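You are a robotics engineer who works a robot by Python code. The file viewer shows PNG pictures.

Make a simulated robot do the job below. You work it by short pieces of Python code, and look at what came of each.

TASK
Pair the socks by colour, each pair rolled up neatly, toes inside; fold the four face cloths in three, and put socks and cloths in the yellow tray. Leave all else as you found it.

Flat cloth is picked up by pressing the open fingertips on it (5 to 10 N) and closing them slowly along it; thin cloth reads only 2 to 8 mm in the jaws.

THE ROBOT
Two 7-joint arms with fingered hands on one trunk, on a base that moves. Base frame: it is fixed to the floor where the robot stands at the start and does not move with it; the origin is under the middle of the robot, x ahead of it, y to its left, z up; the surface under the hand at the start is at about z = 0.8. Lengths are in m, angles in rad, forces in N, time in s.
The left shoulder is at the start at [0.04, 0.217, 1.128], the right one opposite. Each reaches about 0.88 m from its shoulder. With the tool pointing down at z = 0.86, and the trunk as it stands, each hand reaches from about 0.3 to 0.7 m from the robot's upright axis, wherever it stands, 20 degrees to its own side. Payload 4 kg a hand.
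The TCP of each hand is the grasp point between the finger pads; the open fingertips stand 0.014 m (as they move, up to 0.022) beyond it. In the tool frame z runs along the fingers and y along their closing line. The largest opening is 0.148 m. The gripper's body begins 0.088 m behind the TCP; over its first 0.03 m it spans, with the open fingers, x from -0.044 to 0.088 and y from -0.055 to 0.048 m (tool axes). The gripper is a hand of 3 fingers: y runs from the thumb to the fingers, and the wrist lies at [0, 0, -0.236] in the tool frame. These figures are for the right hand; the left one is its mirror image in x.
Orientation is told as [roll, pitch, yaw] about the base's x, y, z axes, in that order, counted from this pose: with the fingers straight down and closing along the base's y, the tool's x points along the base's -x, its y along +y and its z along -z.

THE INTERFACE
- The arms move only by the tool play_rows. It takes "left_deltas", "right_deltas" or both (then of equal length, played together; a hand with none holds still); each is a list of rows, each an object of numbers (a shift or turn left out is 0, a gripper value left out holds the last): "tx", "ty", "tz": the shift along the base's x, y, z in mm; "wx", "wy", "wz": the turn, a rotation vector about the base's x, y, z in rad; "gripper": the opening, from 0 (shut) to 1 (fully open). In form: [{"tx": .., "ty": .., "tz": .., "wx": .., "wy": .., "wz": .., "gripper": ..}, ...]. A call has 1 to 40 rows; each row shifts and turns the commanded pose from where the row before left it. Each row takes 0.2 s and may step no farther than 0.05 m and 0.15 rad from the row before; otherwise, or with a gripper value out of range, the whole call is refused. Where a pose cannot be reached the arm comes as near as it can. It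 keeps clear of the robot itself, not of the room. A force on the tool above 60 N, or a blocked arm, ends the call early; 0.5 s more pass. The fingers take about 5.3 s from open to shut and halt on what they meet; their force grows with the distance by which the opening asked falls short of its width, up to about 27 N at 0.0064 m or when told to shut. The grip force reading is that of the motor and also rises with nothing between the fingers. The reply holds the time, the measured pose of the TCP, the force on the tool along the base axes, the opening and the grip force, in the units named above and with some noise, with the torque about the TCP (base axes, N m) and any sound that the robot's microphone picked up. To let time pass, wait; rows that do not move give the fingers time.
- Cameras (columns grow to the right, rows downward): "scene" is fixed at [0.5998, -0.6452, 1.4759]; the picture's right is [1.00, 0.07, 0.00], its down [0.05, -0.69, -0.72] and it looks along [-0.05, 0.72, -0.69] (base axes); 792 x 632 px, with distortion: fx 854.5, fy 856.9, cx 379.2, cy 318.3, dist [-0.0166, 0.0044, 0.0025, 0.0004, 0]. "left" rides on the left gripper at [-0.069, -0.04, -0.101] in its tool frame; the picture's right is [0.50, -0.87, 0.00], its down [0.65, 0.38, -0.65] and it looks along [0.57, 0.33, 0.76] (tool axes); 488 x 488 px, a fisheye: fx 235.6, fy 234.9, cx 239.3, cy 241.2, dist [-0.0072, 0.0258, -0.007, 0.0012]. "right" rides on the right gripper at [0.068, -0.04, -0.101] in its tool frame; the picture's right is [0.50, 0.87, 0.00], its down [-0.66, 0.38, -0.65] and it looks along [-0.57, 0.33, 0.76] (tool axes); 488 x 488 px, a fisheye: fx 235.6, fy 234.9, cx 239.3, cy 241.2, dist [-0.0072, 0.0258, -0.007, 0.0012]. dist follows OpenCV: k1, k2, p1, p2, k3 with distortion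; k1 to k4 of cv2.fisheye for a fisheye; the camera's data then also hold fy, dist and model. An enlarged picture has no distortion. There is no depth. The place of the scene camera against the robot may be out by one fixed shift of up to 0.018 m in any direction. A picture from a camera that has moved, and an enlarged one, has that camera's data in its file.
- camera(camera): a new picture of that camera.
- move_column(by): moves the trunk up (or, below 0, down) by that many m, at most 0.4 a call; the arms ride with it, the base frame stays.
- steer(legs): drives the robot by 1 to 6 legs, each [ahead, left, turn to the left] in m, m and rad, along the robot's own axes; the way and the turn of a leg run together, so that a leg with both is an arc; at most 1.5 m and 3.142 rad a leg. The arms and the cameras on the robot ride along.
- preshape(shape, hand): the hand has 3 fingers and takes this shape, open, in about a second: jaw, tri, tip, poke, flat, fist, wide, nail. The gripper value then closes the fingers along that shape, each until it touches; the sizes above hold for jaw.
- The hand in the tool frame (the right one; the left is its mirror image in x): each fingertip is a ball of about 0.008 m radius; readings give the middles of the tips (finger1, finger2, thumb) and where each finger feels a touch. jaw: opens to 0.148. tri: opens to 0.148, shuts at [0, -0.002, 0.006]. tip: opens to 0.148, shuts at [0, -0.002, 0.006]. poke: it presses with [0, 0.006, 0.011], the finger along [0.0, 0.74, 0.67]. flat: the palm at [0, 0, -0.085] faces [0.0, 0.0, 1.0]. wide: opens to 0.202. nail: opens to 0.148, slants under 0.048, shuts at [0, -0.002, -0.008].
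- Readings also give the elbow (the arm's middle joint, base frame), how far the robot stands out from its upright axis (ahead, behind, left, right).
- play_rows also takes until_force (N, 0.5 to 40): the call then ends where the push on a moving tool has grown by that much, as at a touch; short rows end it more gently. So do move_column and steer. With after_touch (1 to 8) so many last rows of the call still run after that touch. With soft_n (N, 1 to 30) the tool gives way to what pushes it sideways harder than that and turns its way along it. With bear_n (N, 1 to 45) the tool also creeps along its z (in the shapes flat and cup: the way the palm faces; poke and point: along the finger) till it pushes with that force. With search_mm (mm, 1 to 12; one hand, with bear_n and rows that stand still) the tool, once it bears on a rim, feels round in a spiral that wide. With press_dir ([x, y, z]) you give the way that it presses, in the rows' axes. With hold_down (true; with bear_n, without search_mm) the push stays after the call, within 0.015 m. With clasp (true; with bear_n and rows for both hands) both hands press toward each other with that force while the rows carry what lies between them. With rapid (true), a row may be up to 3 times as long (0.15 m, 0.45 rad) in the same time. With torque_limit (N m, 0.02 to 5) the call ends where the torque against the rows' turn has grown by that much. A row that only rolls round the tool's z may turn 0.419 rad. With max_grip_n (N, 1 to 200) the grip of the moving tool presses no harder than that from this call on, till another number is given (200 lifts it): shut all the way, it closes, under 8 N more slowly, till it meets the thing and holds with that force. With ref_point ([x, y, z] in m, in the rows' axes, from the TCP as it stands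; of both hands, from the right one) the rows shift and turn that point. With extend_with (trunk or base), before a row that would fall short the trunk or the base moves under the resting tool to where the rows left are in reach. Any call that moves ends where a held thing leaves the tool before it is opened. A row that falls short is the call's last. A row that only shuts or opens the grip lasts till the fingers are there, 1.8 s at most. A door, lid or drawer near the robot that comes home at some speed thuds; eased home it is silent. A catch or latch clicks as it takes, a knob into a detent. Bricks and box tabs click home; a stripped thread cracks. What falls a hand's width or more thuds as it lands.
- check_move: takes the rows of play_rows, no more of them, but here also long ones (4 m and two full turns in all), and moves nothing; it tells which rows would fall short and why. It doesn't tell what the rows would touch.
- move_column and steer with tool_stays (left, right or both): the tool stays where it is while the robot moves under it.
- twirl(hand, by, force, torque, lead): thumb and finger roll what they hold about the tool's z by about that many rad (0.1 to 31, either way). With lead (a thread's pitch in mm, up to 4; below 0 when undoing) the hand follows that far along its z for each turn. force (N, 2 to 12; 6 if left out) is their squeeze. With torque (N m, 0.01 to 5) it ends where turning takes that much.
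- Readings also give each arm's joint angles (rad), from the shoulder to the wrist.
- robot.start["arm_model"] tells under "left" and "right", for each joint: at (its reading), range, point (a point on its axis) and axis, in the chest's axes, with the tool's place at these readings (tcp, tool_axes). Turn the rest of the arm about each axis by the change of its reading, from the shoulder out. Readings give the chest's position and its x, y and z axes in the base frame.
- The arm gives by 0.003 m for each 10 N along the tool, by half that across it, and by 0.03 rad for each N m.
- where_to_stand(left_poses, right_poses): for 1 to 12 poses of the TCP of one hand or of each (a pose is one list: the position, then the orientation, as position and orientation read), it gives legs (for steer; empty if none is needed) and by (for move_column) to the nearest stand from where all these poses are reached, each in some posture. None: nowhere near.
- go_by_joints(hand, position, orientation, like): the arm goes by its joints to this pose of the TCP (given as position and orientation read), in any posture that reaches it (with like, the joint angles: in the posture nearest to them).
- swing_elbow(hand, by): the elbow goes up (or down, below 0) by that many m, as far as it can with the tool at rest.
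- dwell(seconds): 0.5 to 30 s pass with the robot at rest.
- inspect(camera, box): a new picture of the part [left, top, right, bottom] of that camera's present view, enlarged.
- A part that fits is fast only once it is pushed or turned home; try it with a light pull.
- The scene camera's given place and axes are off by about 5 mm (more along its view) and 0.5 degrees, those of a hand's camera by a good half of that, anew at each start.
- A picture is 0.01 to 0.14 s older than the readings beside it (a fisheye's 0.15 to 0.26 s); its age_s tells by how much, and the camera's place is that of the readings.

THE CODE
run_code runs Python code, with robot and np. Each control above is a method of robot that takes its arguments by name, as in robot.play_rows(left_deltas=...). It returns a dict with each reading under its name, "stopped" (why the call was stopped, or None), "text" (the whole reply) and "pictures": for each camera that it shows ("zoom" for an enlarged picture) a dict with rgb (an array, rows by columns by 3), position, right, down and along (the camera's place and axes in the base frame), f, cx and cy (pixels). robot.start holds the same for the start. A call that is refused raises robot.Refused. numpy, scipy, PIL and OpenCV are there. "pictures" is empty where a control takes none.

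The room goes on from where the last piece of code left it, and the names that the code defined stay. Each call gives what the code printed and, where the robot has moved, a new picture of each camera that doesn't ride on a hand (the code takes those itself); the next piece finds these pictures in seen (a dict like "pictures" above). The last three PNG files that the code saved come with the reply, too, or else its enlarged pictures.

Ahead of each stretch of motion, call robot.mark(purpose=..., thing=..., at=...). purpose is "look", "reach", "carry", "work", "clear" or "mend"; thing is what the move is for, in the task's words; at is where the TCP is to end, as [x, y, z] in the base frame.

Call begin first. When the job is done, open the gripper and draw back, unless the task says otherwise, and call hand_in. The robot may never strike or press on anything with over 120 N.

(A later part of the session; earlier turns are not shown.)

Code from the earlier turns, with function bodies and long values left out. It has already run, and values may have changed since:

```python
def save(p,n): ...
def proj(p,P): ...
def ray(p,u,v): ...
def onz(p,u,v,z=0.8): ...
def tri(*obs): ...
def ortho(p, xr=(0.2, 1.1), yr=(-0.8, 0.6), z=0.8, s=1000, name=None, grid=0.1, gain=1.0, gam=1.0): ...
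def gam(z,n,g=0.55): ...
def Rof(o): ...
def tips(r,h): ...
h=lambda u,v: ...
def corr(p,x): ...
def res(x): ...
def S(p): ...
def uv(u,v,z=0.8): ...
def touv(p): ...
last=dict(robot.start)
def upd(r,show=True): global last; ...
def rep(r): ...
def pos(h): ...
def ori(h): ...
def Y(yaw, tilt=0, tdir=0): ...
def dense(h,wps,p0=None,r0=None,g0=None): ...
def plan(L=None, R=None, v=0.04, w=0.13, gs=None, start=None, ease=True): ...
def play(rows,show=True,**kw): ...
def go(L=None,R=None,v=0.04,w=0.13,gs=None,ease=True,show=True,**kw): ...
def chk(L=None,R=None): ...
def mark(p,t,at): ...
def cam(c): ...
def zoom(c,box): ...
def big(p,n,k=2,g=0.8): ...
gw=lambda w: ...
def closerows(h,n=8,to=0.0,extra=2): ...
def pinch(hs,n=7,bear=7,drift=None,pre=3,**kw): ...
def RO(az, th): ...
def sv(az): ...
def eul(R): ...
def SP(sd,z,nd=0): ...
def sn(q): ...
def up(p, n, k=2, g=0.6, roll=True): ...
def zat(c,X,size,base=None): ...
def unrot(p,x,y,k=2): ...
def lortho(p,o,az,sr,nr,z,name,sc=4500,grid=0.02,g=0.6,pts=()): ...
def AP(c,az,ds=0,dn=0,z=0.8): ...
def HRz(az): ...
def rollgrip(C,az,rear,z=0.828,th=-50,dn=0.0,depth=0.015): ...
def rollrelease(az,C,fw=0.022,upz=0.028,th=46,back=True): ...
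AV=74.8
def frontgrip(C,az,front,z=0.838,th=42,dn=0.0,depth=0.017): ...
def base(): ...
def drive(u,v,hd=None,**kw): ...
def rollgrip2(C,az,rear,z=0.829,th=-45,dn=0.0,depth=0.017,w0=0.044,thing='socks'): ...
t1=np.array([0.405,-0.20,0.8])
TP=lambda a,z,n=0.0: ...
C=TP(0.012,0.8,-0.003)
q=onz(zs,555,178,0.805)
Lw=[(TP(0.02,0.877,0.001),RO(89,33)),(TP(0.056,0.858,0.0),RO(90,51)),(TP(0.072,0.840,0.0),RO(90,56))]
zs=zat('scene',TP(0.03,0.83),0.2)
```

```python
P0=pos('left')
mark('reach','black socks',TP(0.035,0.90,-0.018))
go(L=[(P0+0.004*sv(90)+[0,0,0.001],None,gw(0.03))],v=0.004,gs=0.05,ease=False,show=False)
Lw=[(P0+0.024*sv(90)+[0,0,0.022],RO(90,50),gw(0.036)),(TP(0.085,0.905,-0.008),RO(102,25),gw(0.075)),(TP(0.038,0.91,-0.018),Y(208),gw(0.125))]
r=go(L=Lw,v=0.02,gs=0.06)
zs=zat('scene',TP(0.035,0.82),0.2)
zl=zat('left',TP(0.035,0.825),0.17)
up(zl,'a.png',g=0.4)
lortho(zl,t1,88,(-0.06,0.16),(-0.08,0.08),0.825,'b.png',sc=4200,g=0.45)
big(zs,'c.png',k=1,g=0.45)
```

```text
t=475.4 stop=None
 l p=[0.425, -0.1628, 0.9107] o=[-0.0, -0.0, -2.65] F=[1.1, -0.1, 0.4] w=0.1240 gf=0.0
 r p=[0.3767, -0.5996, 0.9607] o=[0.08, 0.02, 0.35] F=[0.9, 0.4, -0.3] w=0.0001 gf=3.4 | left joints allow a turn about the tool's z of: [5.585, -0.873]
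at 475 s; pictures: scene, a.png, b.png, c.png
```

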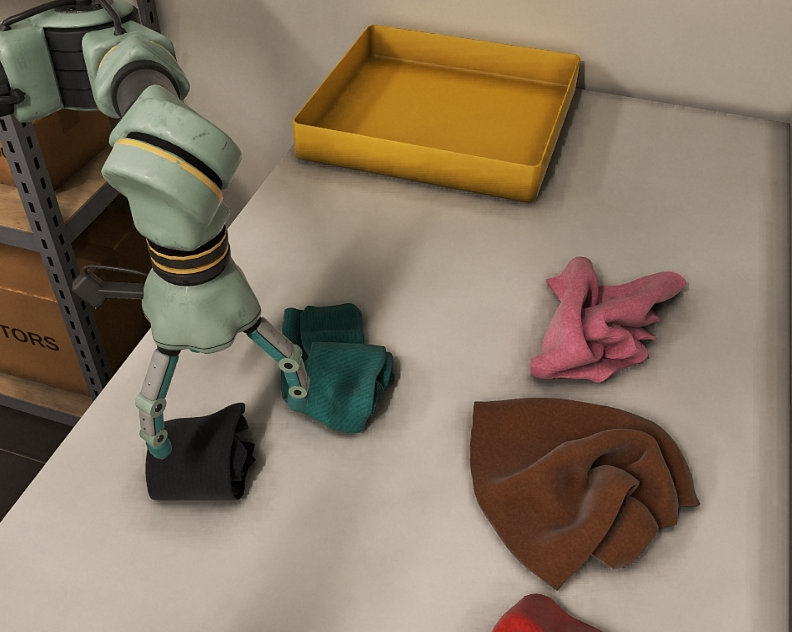

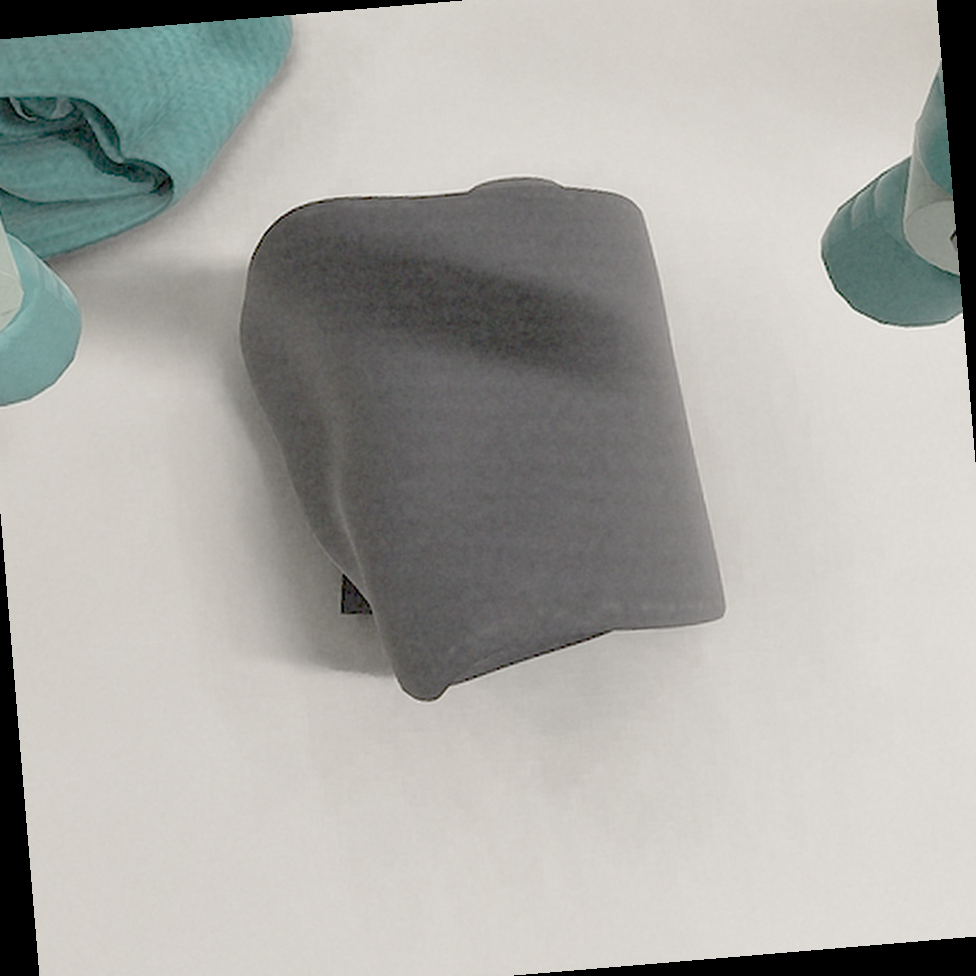

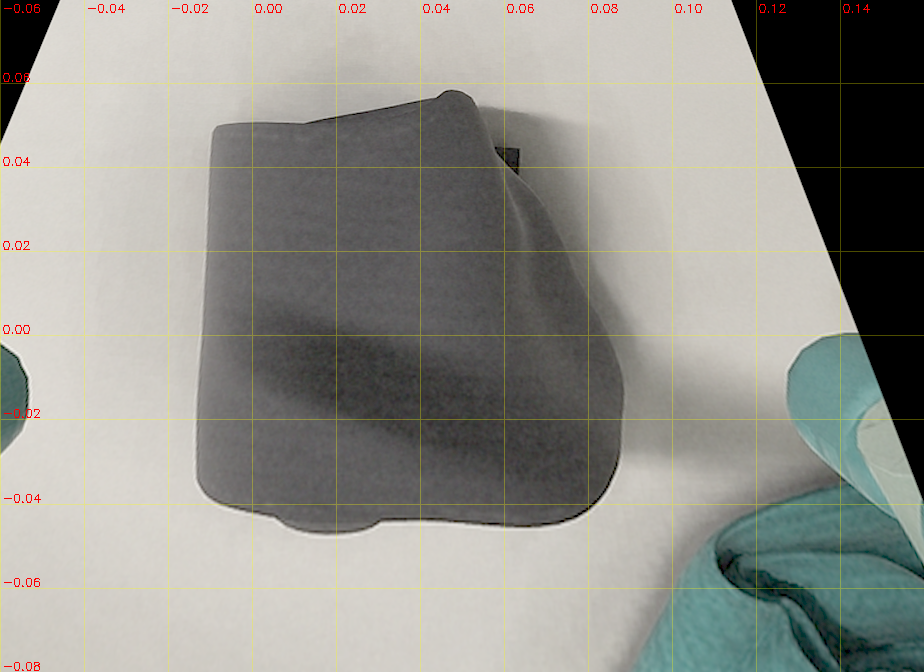

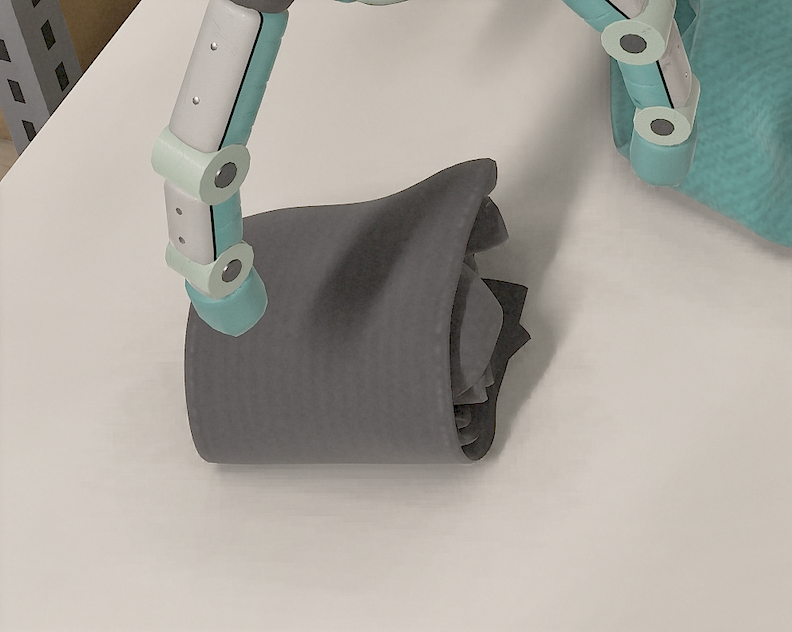

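```python
mark('reach','black socks',TP(0.032,0.827,-0.012))
go(L=[(TP(0.033,0.87,-0.013),Y(208)),(TP(0.032,0.827,-0.012),Y(208))],v=0.02,show=False)
r=go(L=[(TP(0.032,0.826,-0.012),None,gw(0.045))],gs=0.04,ease=False)
r=play({'left_deltas':[{}]*2})
print(last['left_fingertips'])
up(zat('left',TP(0.032,0.83),0.15),'a.png',g=0.4)
big(zat('scene',TP(0.035,0.83),0.2),'c.png',k=1,g=0.45)
```

```text
t=483.0 stop=None
 l p=[0.418, -0.1682, 0.8266] o=[-0.0, -0.0, -2.65] F=[0.6, -0.4, 1.2] w=0.0322 gf=3.4
 r p=[0.3768, -0.5998, 0.9605] o=[0.08, 0.02, 0.35] F=[1.0, 0.4, -0.3] w=0.0000 gf=2.5 | left joints allow a turn about the tool's z of: [5.934, -0.698]
t=483.9 stop=None
 l p=[0.4181, -0.1682, 0.8268] o=[-0.0, -0.0, -2.65] F=[0.4, -0.6, 1.7] w=0.0288 gf=0.6
 r p=[0.3768, -0.5998, 0.9605] o=[0.08, 0.02, 0.35] F=[1.1, 0.6, -0.2] w=0.0000 gf=3.0 | left joints allow a turn about the tool's z of: [5.934, -0.698]
[[-0.0184, 0.0121, 0.0059], [0.0169, 0.0096, 0.0056], [-0.0003, -0.0217, 0.0064]]
at 484 s; pictures: scene, a.png, c.png
```

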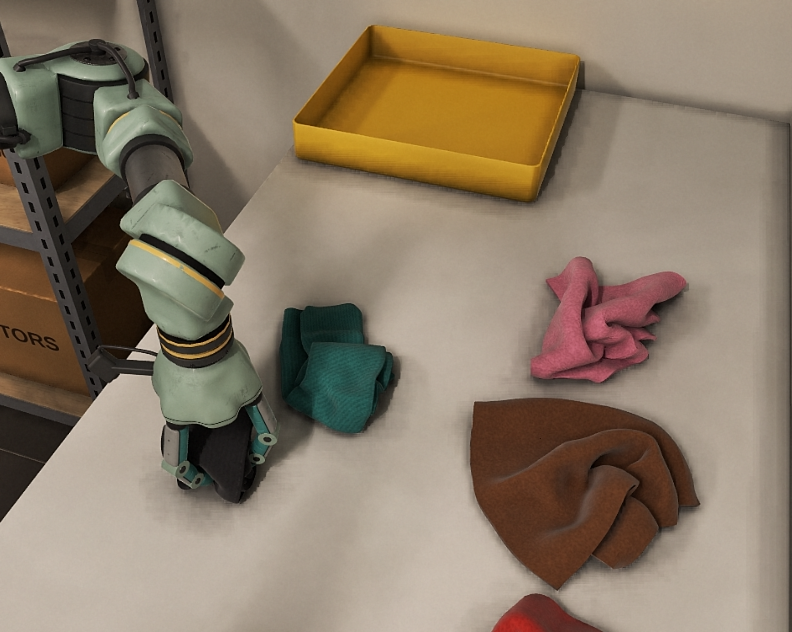

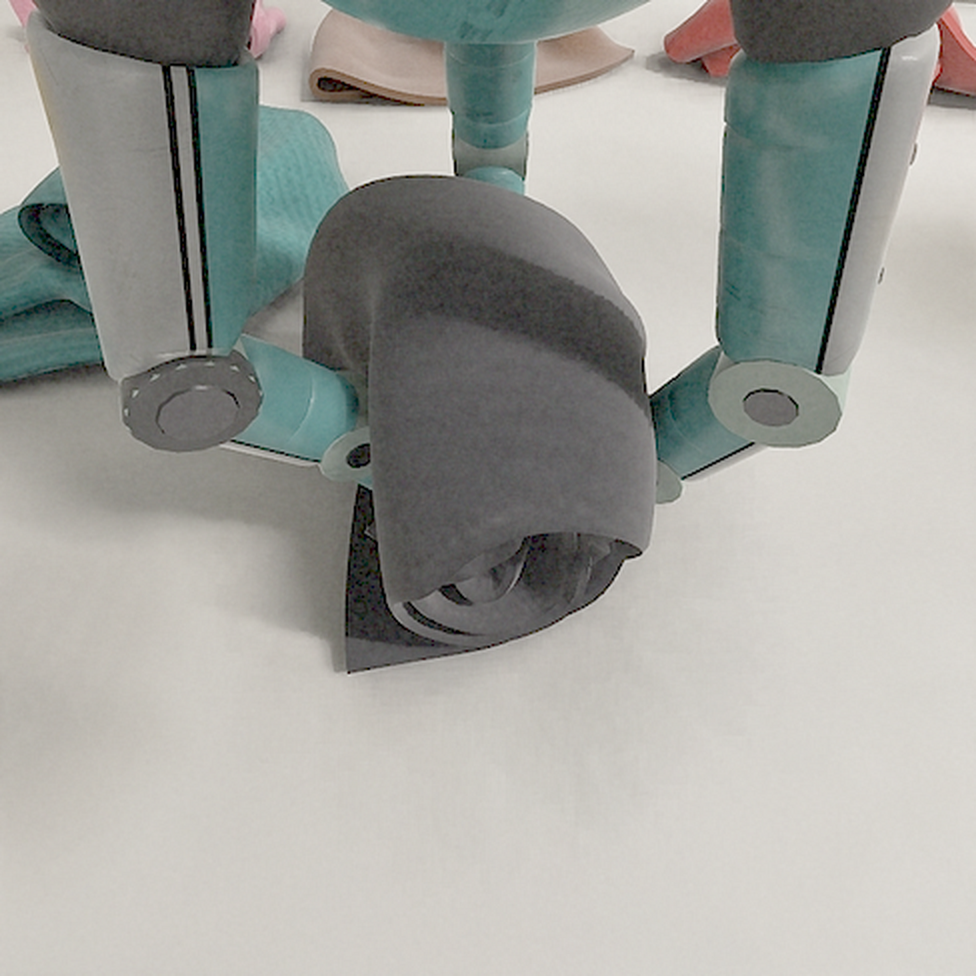

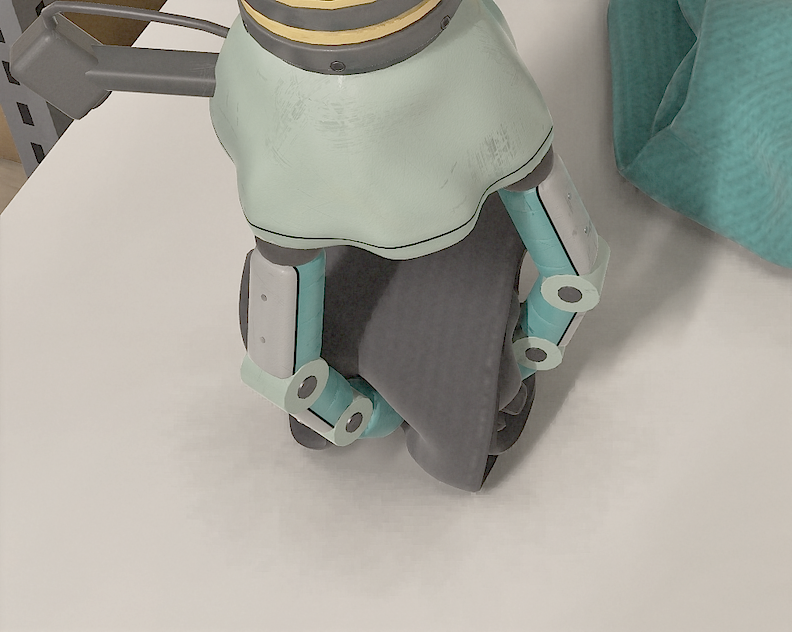

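```python
mark('carry','black socks',uv(0.53,0.715,0.83))
r=go(L=[(TP(0.032,0.87,-0.012),None),(TP(0.04,0.945,-0.012),None)],v=0.022)
X=pos('left')+[0,0,-0.02]
up(zat('left',X,0.15),'a.png',g=0.4)
big(zat('scene',X,0.22),'c.png',k=1,g=0.45)
up(zat('right',X,0.25),'b.png',g=0.4)
print(last['left_fingertips'])
```

```text
t=485.9 stop=None
 l p=[0.418, -0.1606, 0.9447] o=[-0.0, -0.0, -2.65] F=[0.0, -1.1, -0.8] w=0.0279 gf=0.9
 r p=[0.3768, -0.5998, 0.9605] o=[0.08, 0.02, 0.35] F=[1.3, 0.3, -0.5] w=0.0000 gf=3.2 | left joints allow a turn about the tool's z of: [5.585, -0.873]
[[-0.0193, 0.0121, 0.006], [0.0169, 0.0096, 0.0056], [-0.0003, -0.0217, 0.0064]]
at 487 s; pictures: scene, a.png, c.png, b.png
```

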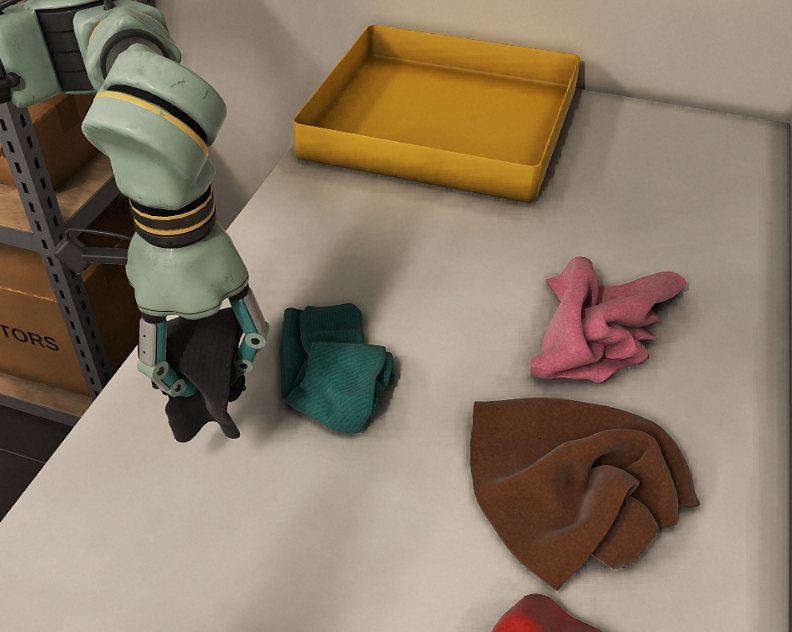

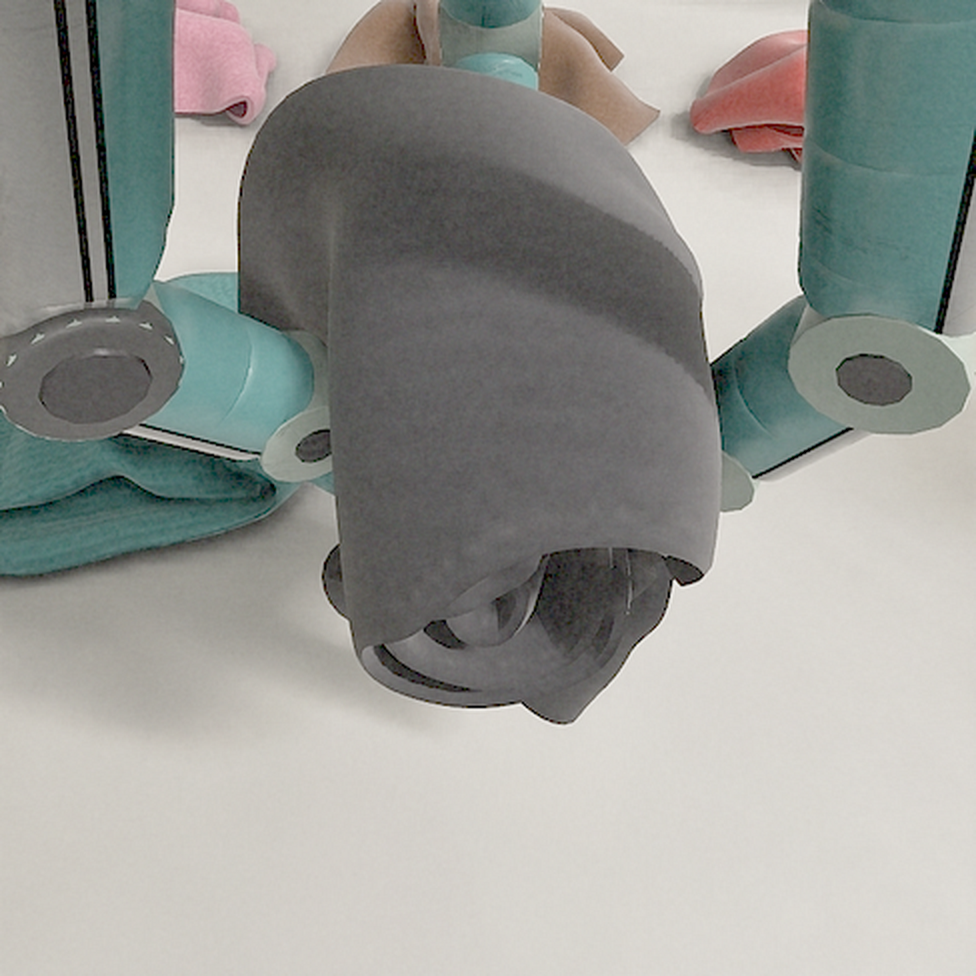

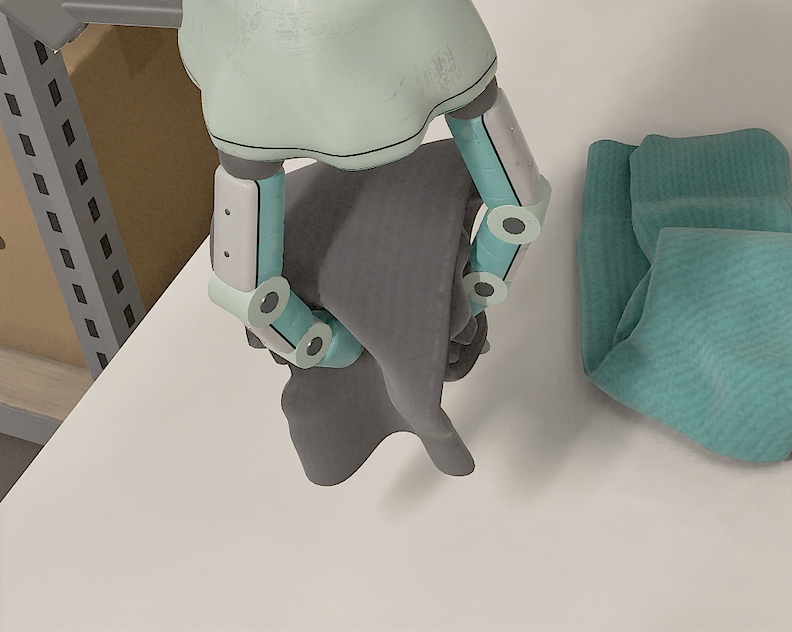

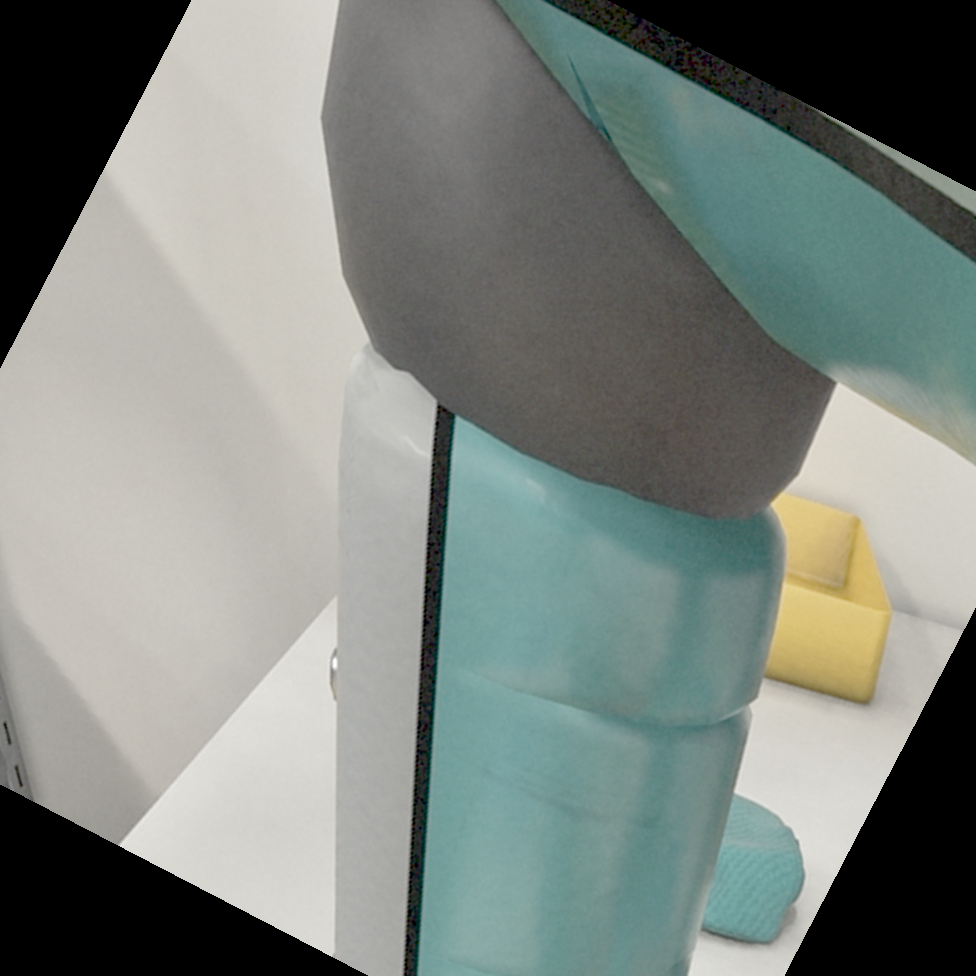

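```python
zs=zat('scene',X,0.22)
for px in [(325,485),(458,475)]:
    o,d=zs['position'],ray(zs,*px)
    d=d if np.ndim(d)==1 and len(d)==3 else d[1]
    k=(-0.185-o[1])/d[1]; print(o+k*d)
b0=touv([*base()[:2],0]); print(b0)
dv=0.18-b0[1]
mark('carry','black socks',uv(0.53,0.722,0.834))
P0=pos('left');P1=uv(0.53,0.60-dv,0.955)
Lw=[(P0+(P1-P0)*f,Y(208-193.2*f,12*f,AV+180)) for f in (0.25,0.5,0.75,1.0)]
print(chk(Lw,None)['text'])
```

```text
[ 0.38759249 -0.185       0.86196295]
[ 0.43637551 -0.185       0.87112256]
[ 0.005  -0.3721  0.    ]
every row is in reach
left fingertips at the last pose, as now bent (base frame): [[0.541, -0.075, 0.954], [0.506, -0.086, 0.949], [0.531, -0.113, 0.945]]
every row is in reach
left fingertips at the last pose, as now bent (base frame): [[0.541, -0.075, 0.954], [0.506, -0.086, 0.949], [0.531, -0.113, 0.945]]
at 487 s; pictures: scene, 640_zoom.png
```

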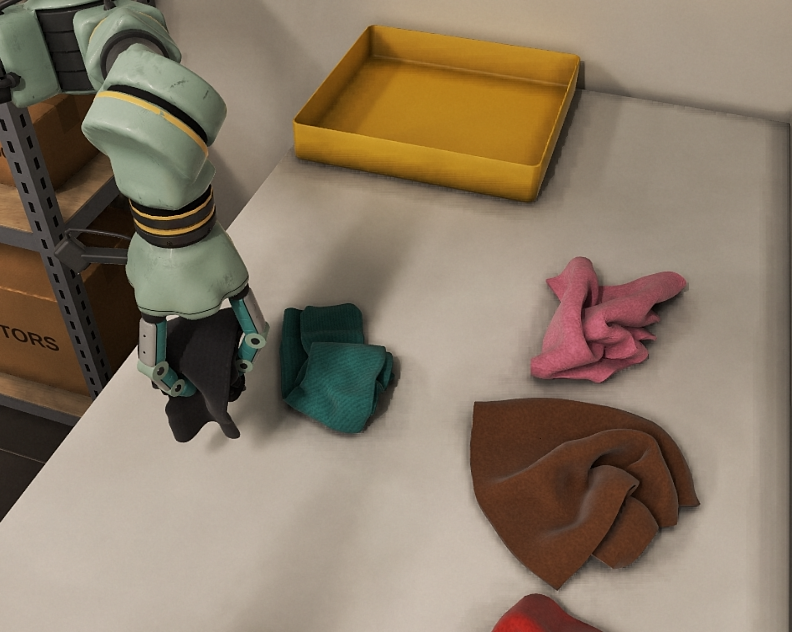

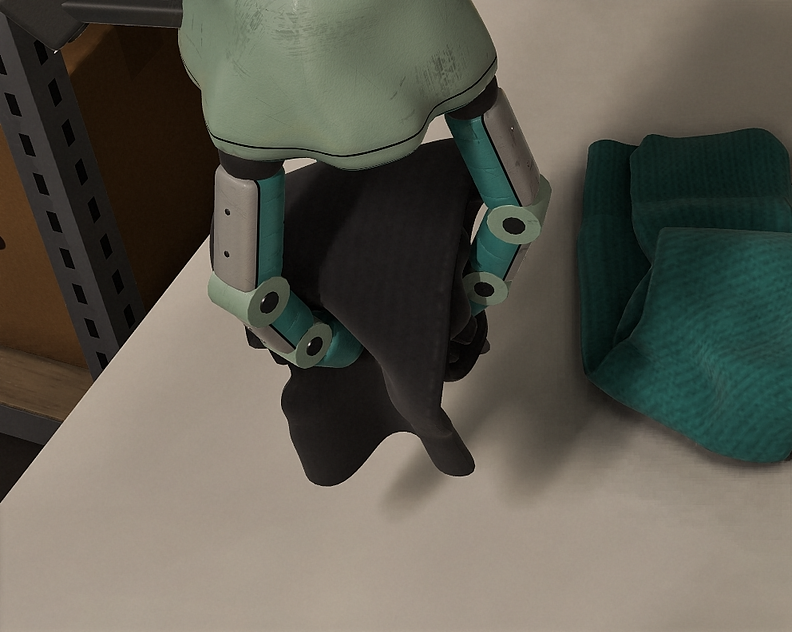

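```python
P1=uv(0.53,0.60-dv,0.962)
Lw=[(P0+(P1-P0)*f,Y(208-193.2*f,12*f,AV+180)) for f in (0.25,0.5,0.75,1.0)]
r=go(L=Lw,w=0.14)
print(last['stands out'],touv(last['left_elbow']))
if last['stands out'][2]<0.56:
    drive(0.0,0.18,0)
X=pos('left')+[0,0,-0.03]
print(touv(pos('left')),touv(last['left_elbow']))
big(zat('scene',X,0.3),'c.png',k=1,g=0.45)
up(zat('left',X,0.2),'a.png',g=0.45)
```

```text
t=492.8 stop=None
 l p=[0.5253, -0.0936, 0.9621] o=[0.18, -0.1, 0.25] F=[0.4, -0.6, -1.0] w=0.0272 gf=0.3
 r p=[0.3768, -0.5996, 0.9605] o=[0.08, 0.02, 0.35] F=[1.2, 0.3, -0.3] w=0.0000 gf=3.5 | left joints allow a turn about the tool's z of: [1.92, -4.538]
[0.64, 0.28, 0.56, 0.43] [0.2745 0.115  1.217 ]
[0.5315 0.0474 0.9621] [0.2745 0.115  1.217 ]
at 496 s; pictures: scene, c.png, a.png
```

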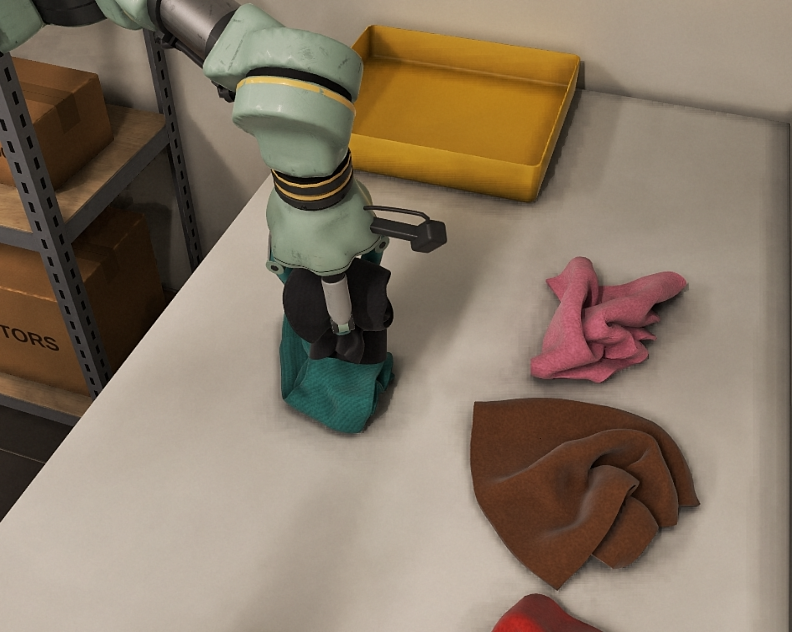

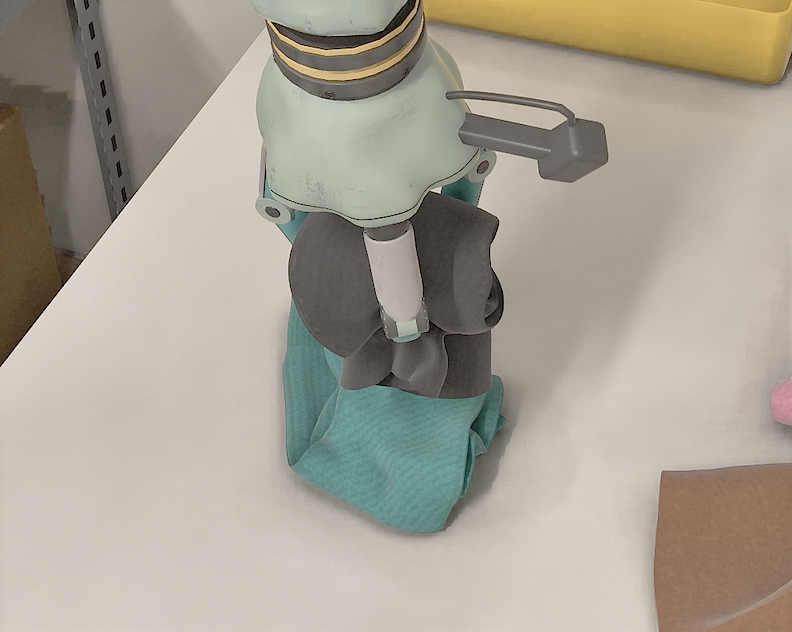

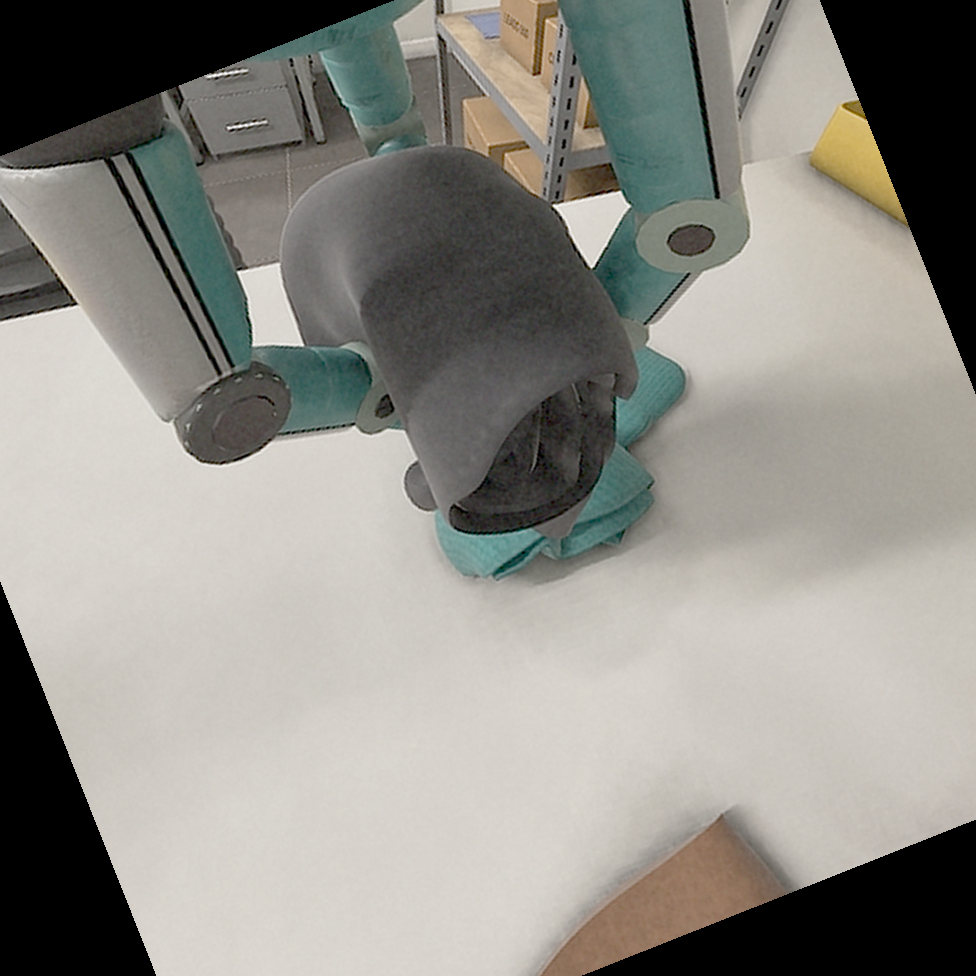

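```python
drive(0.0,0.11,0)
X=pos('left')+[0,0,-0.03]
print(touv(pos('left')),touv(last['left_elbow']))
RB=lambda th: Y(14.8,th,AV+180)
Lw=[(uv(0.53,0.59,0.935),RB(15)),(uv(0.53,0.632,0.893),RB(17)),(uv(0.53,0.655,0.872),RB(19)),(uv(0.53,0.685,0.855),RB(22)),(uv(0.53,0.71,0.841),RB(24)),(uv(0.53,0.722,0.835),RB(25))]
chk(Lw,None)
big(zat('scene',uv(0.5,0.6,0.87),0.4),'c.png',k=1,g=0.55)
up(cam('right'),'b.png')
pl=cam('left');up(pl,'a.png')
```

```text
t=503.7 stop=None
 l p=[0.649, 0.3646, 0.9616] o=[0.18, -0.1, 0.24] F=[-0.2, -1.4, -0.2] w=0.0272 gf=0.7
 r p=[0.4944, -0.1398, 0.9606] o=[0.08, 0.02, 0.34] F=[0.8, -1.5, -1.1] w=0.0000 gf=3.1 | 
base [-0.0041  0.1125  0.    ] -0.26986046853222906 [0.64, 0.28, 0.56, 0.43]
[0.5307 0.522  0.9616] [0.2742 0.5926 1.217 ]
every row is in reach
left fingertips at the last pose, as now bent (base frame): [[0.716, 0.575, 0.839], [0.682, 0.565, 0.83], [0.707, 0.54, 0.822]]
at 508 s; pictures: scene, c.png, b.png, a.png
```

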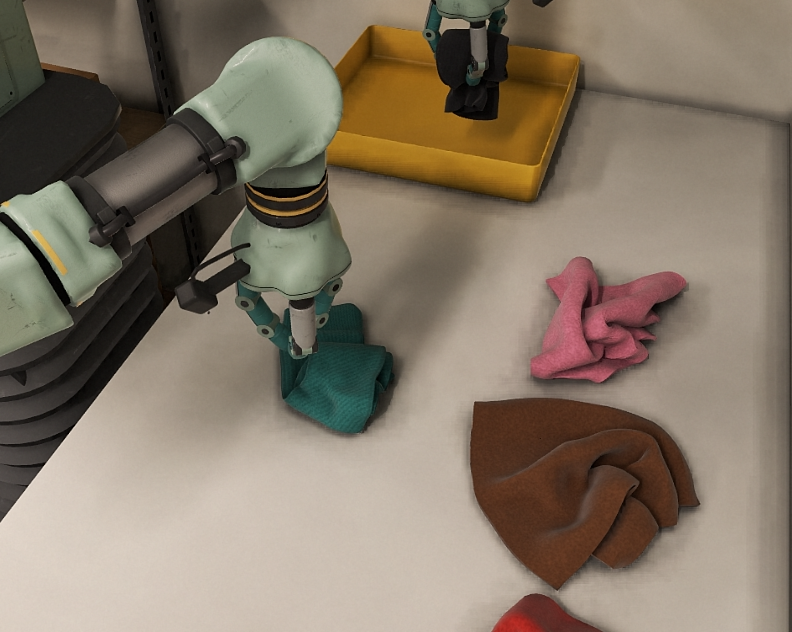

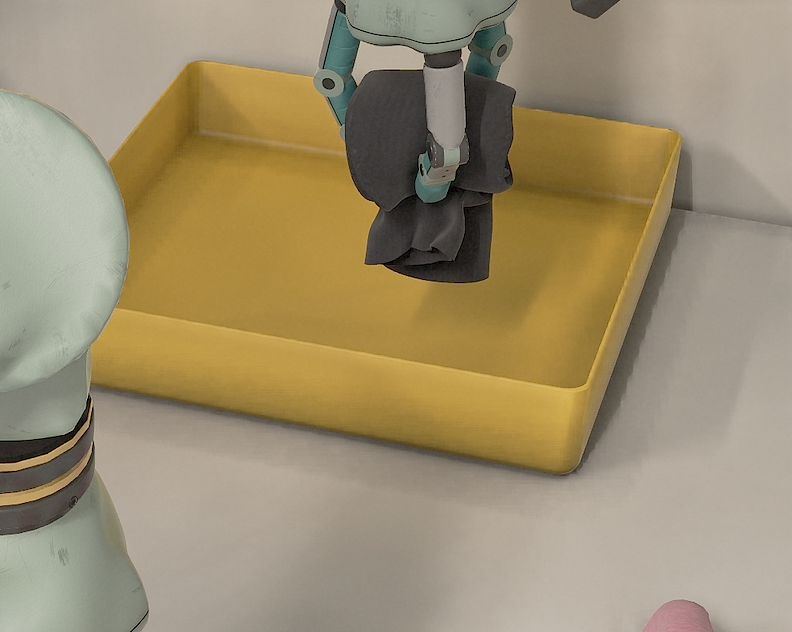

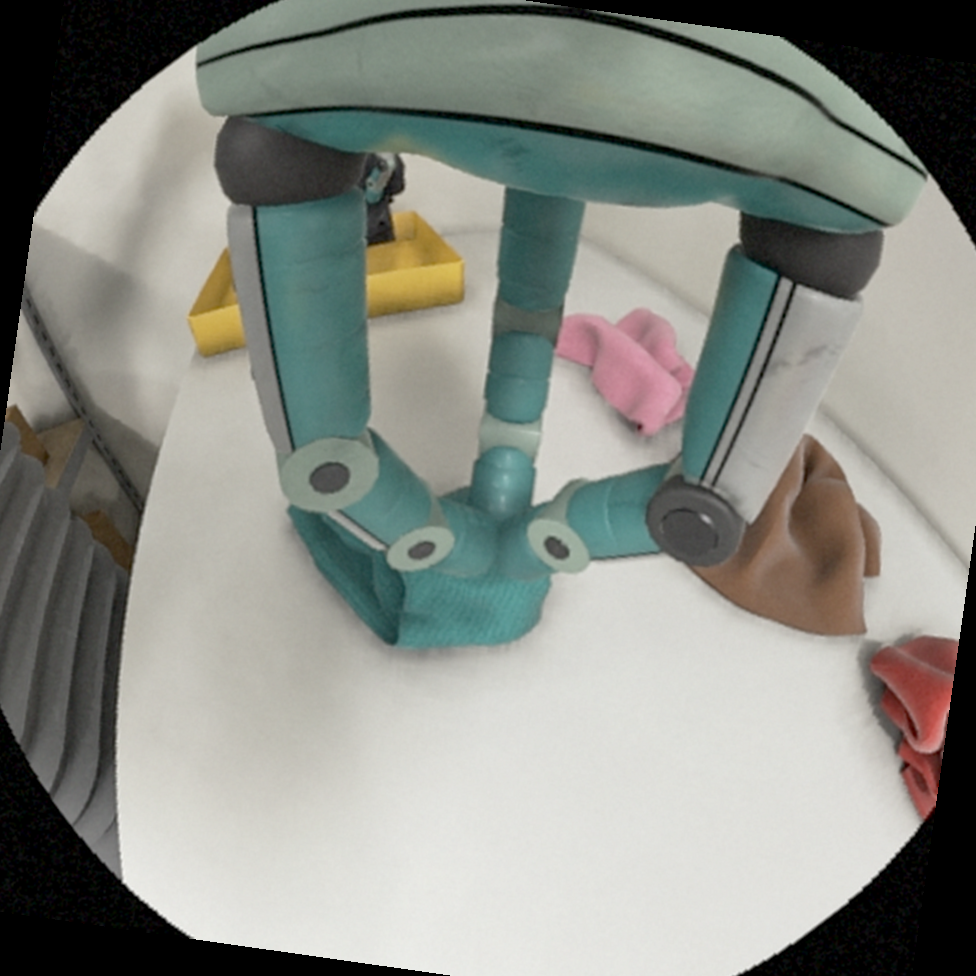

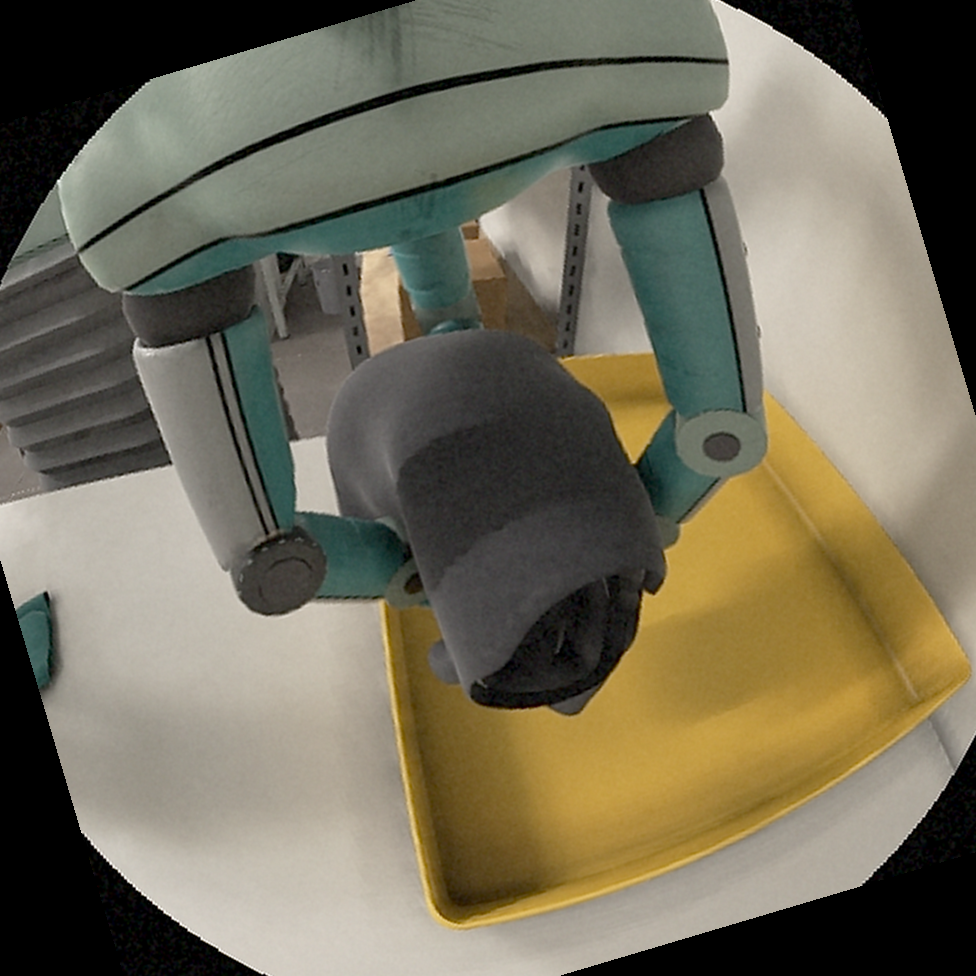

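```python
Lw=[(uv(0.53,0.58,0.925),RB(13)),(uv(0.53,0.612,0.887),RB(14)),(uv(0.53,0.645,0.867),RB(16)),(uv(0.53,0.68,0.853),RB(20)),(uv(0.53,0.708,0.841),RB(24)),(uv(0.53,0.722,0.835),RB(25))]
r=go(L=Lw,v=0.014)
print(touv(pos('left')),touv(last['left_elbow']),last['stands out'])
big(zat('scene',uv(0.53,0.71,0.84),0.22),'c.png',k=1,g=0.5)
up(zat('left',uv(0.54,0.715,0.83),0.18),'a.png',g=0.45)
up(zat('right',uv(0.54,0.715,0.83),0.3),'b.png',g=0.45)
```

```text
t=512.5 stop=None
 l p=[0.7002, 0.5574, 0.8349] o=[0.39, -0.21, 0.22] F=[0.7, -1.2, -0.5] w=0.0272 gf=0.5
 r p=[0.4939, -0.1406, 0.9606] o=[0.08, 0.02, 0.34] F=[1.2, -1.3, -0.7] w=0.0000 gf=2.9 | left joints allow a turn about the tool's z of: [1.745, -4.538]
[0.5296 0.7215 0.8349] [0.2601 0.6178 1.14  ] [0.64, 0.28, 0.65, 0.43]
at 518 s; pictures: scene, c.png, a.png, b.png
```

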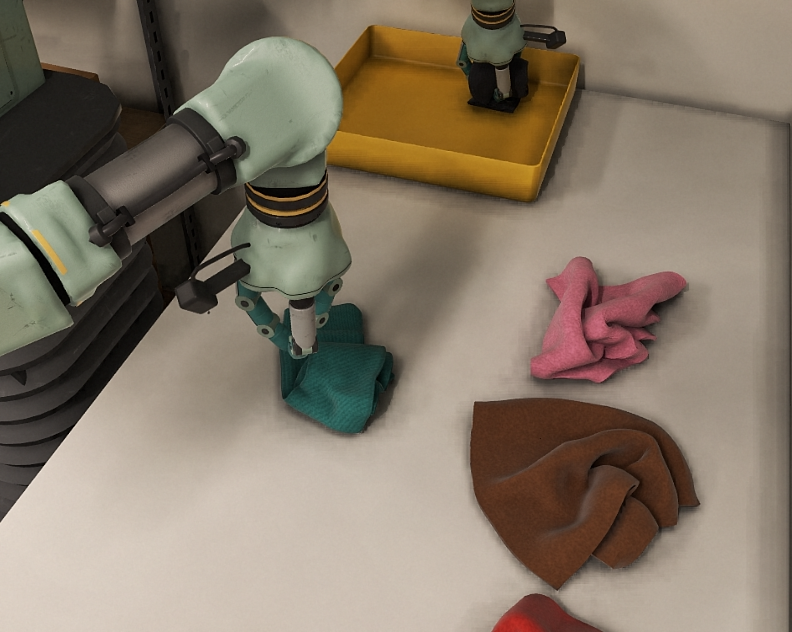

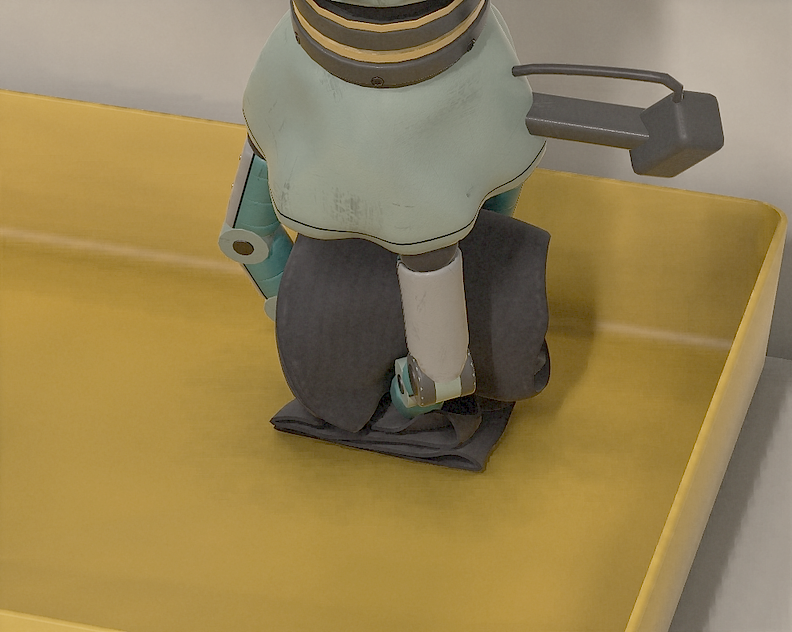

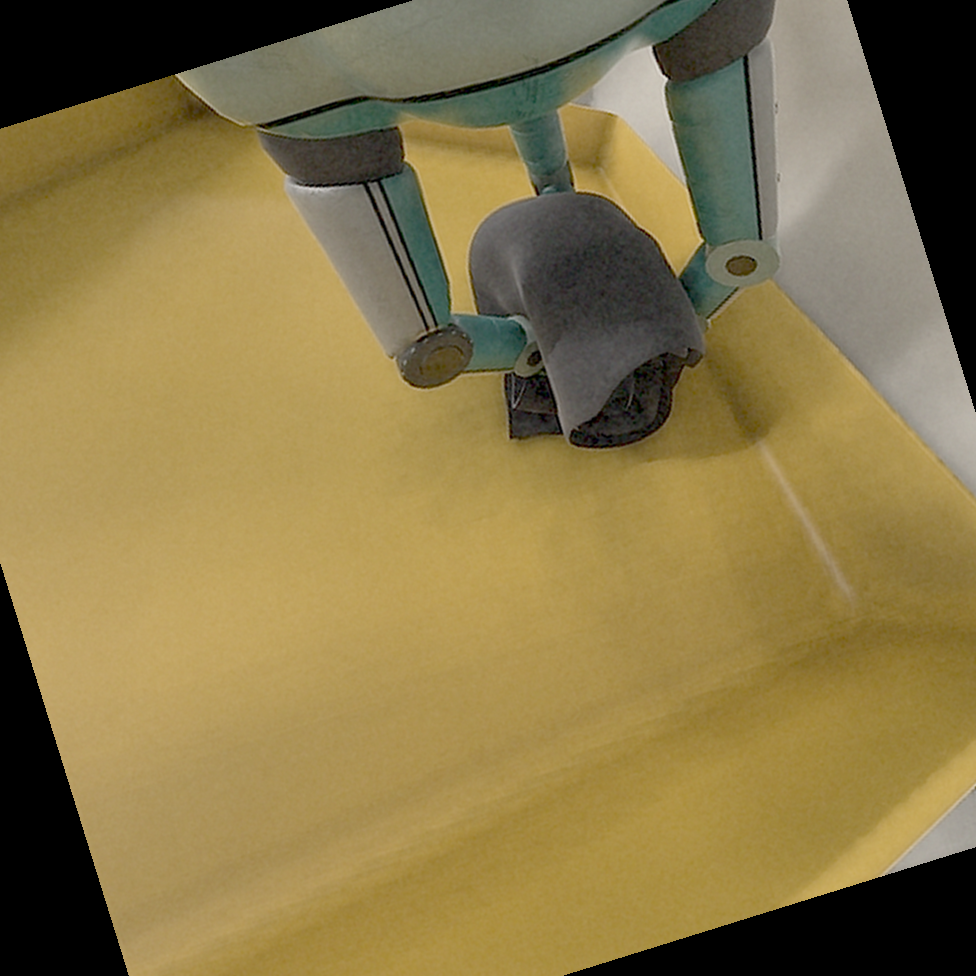

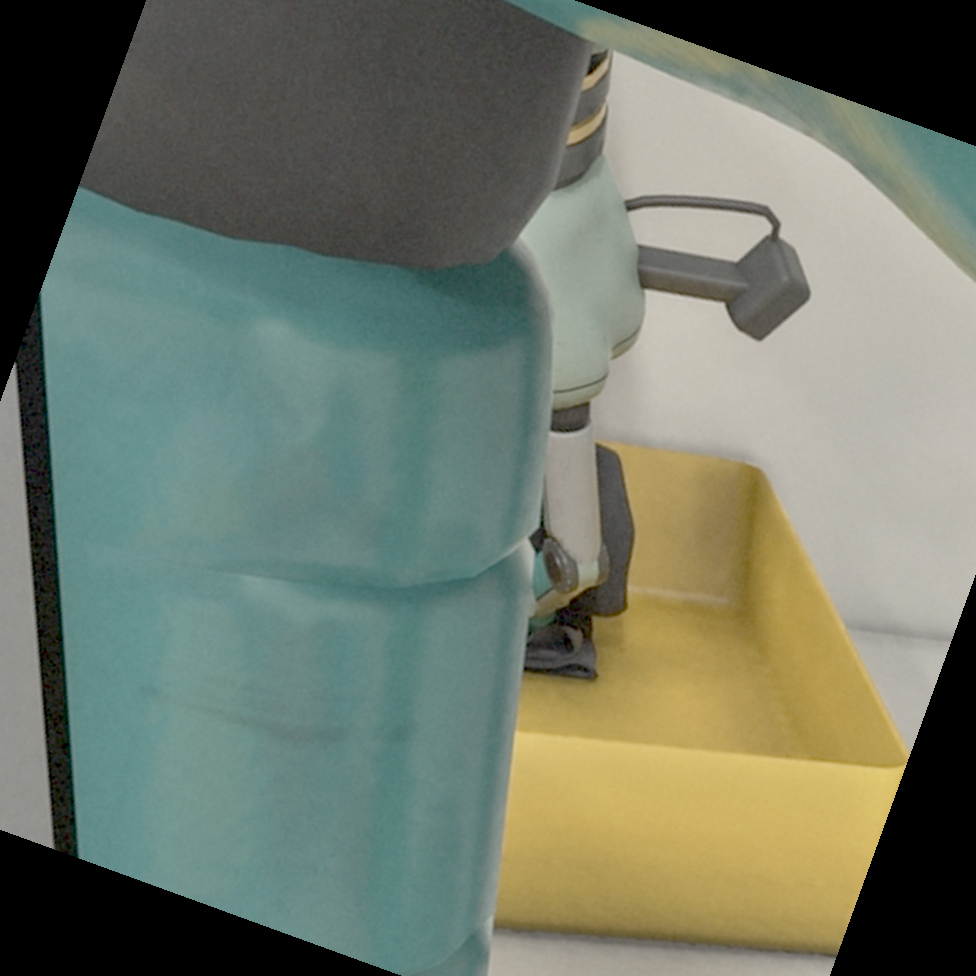

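```python
mark('clear','black socks',uv(0.52,0.62,0.96))
r=go(L=[(uv(0.53,0.719,0.833),RB(27),gw(0.092))],gs=0.035,ease=False)
print(last['left_fingertips'],[touv(t) for t in tips(last,'left')])
big(zat('scene',uv(0.53,0.71,0.84),0.22),'c.png',k=1,g=0.5)
up(zat('left',uv(0.54,0.715,0.83),0.14),'a.png',g=0.45)
```

```text
t=521.2 stop=None
 l p=[0.701, 0.5534, 0.8412] o=[0.39, -0.24, 0.22] F=[-1.1, 2.9, 13.9] w=0.0963 gf=0.0
 r p=[0.4929, -0.1411, 0.9609] o=[0.08, 0.02, 0.34] F=[1.1, -1.4, -1.1] w=0.0008 gf=3.4 | left joints allow a turn about the tool's z of: [1.745, -4.538]
[[-0.0465, 0.0271, 0.0054], [0.0474, 0.0267, 0.0057], [0.0, -0.0557, 0.0065]] [array([0.5576, 0.7622, 0.8574]), array([0.4771, 0.7197, 0.8346]), array([0.5599, 0.6774, 0.8148])]
at 522 s; pictures: scene, c.png, a.png
```

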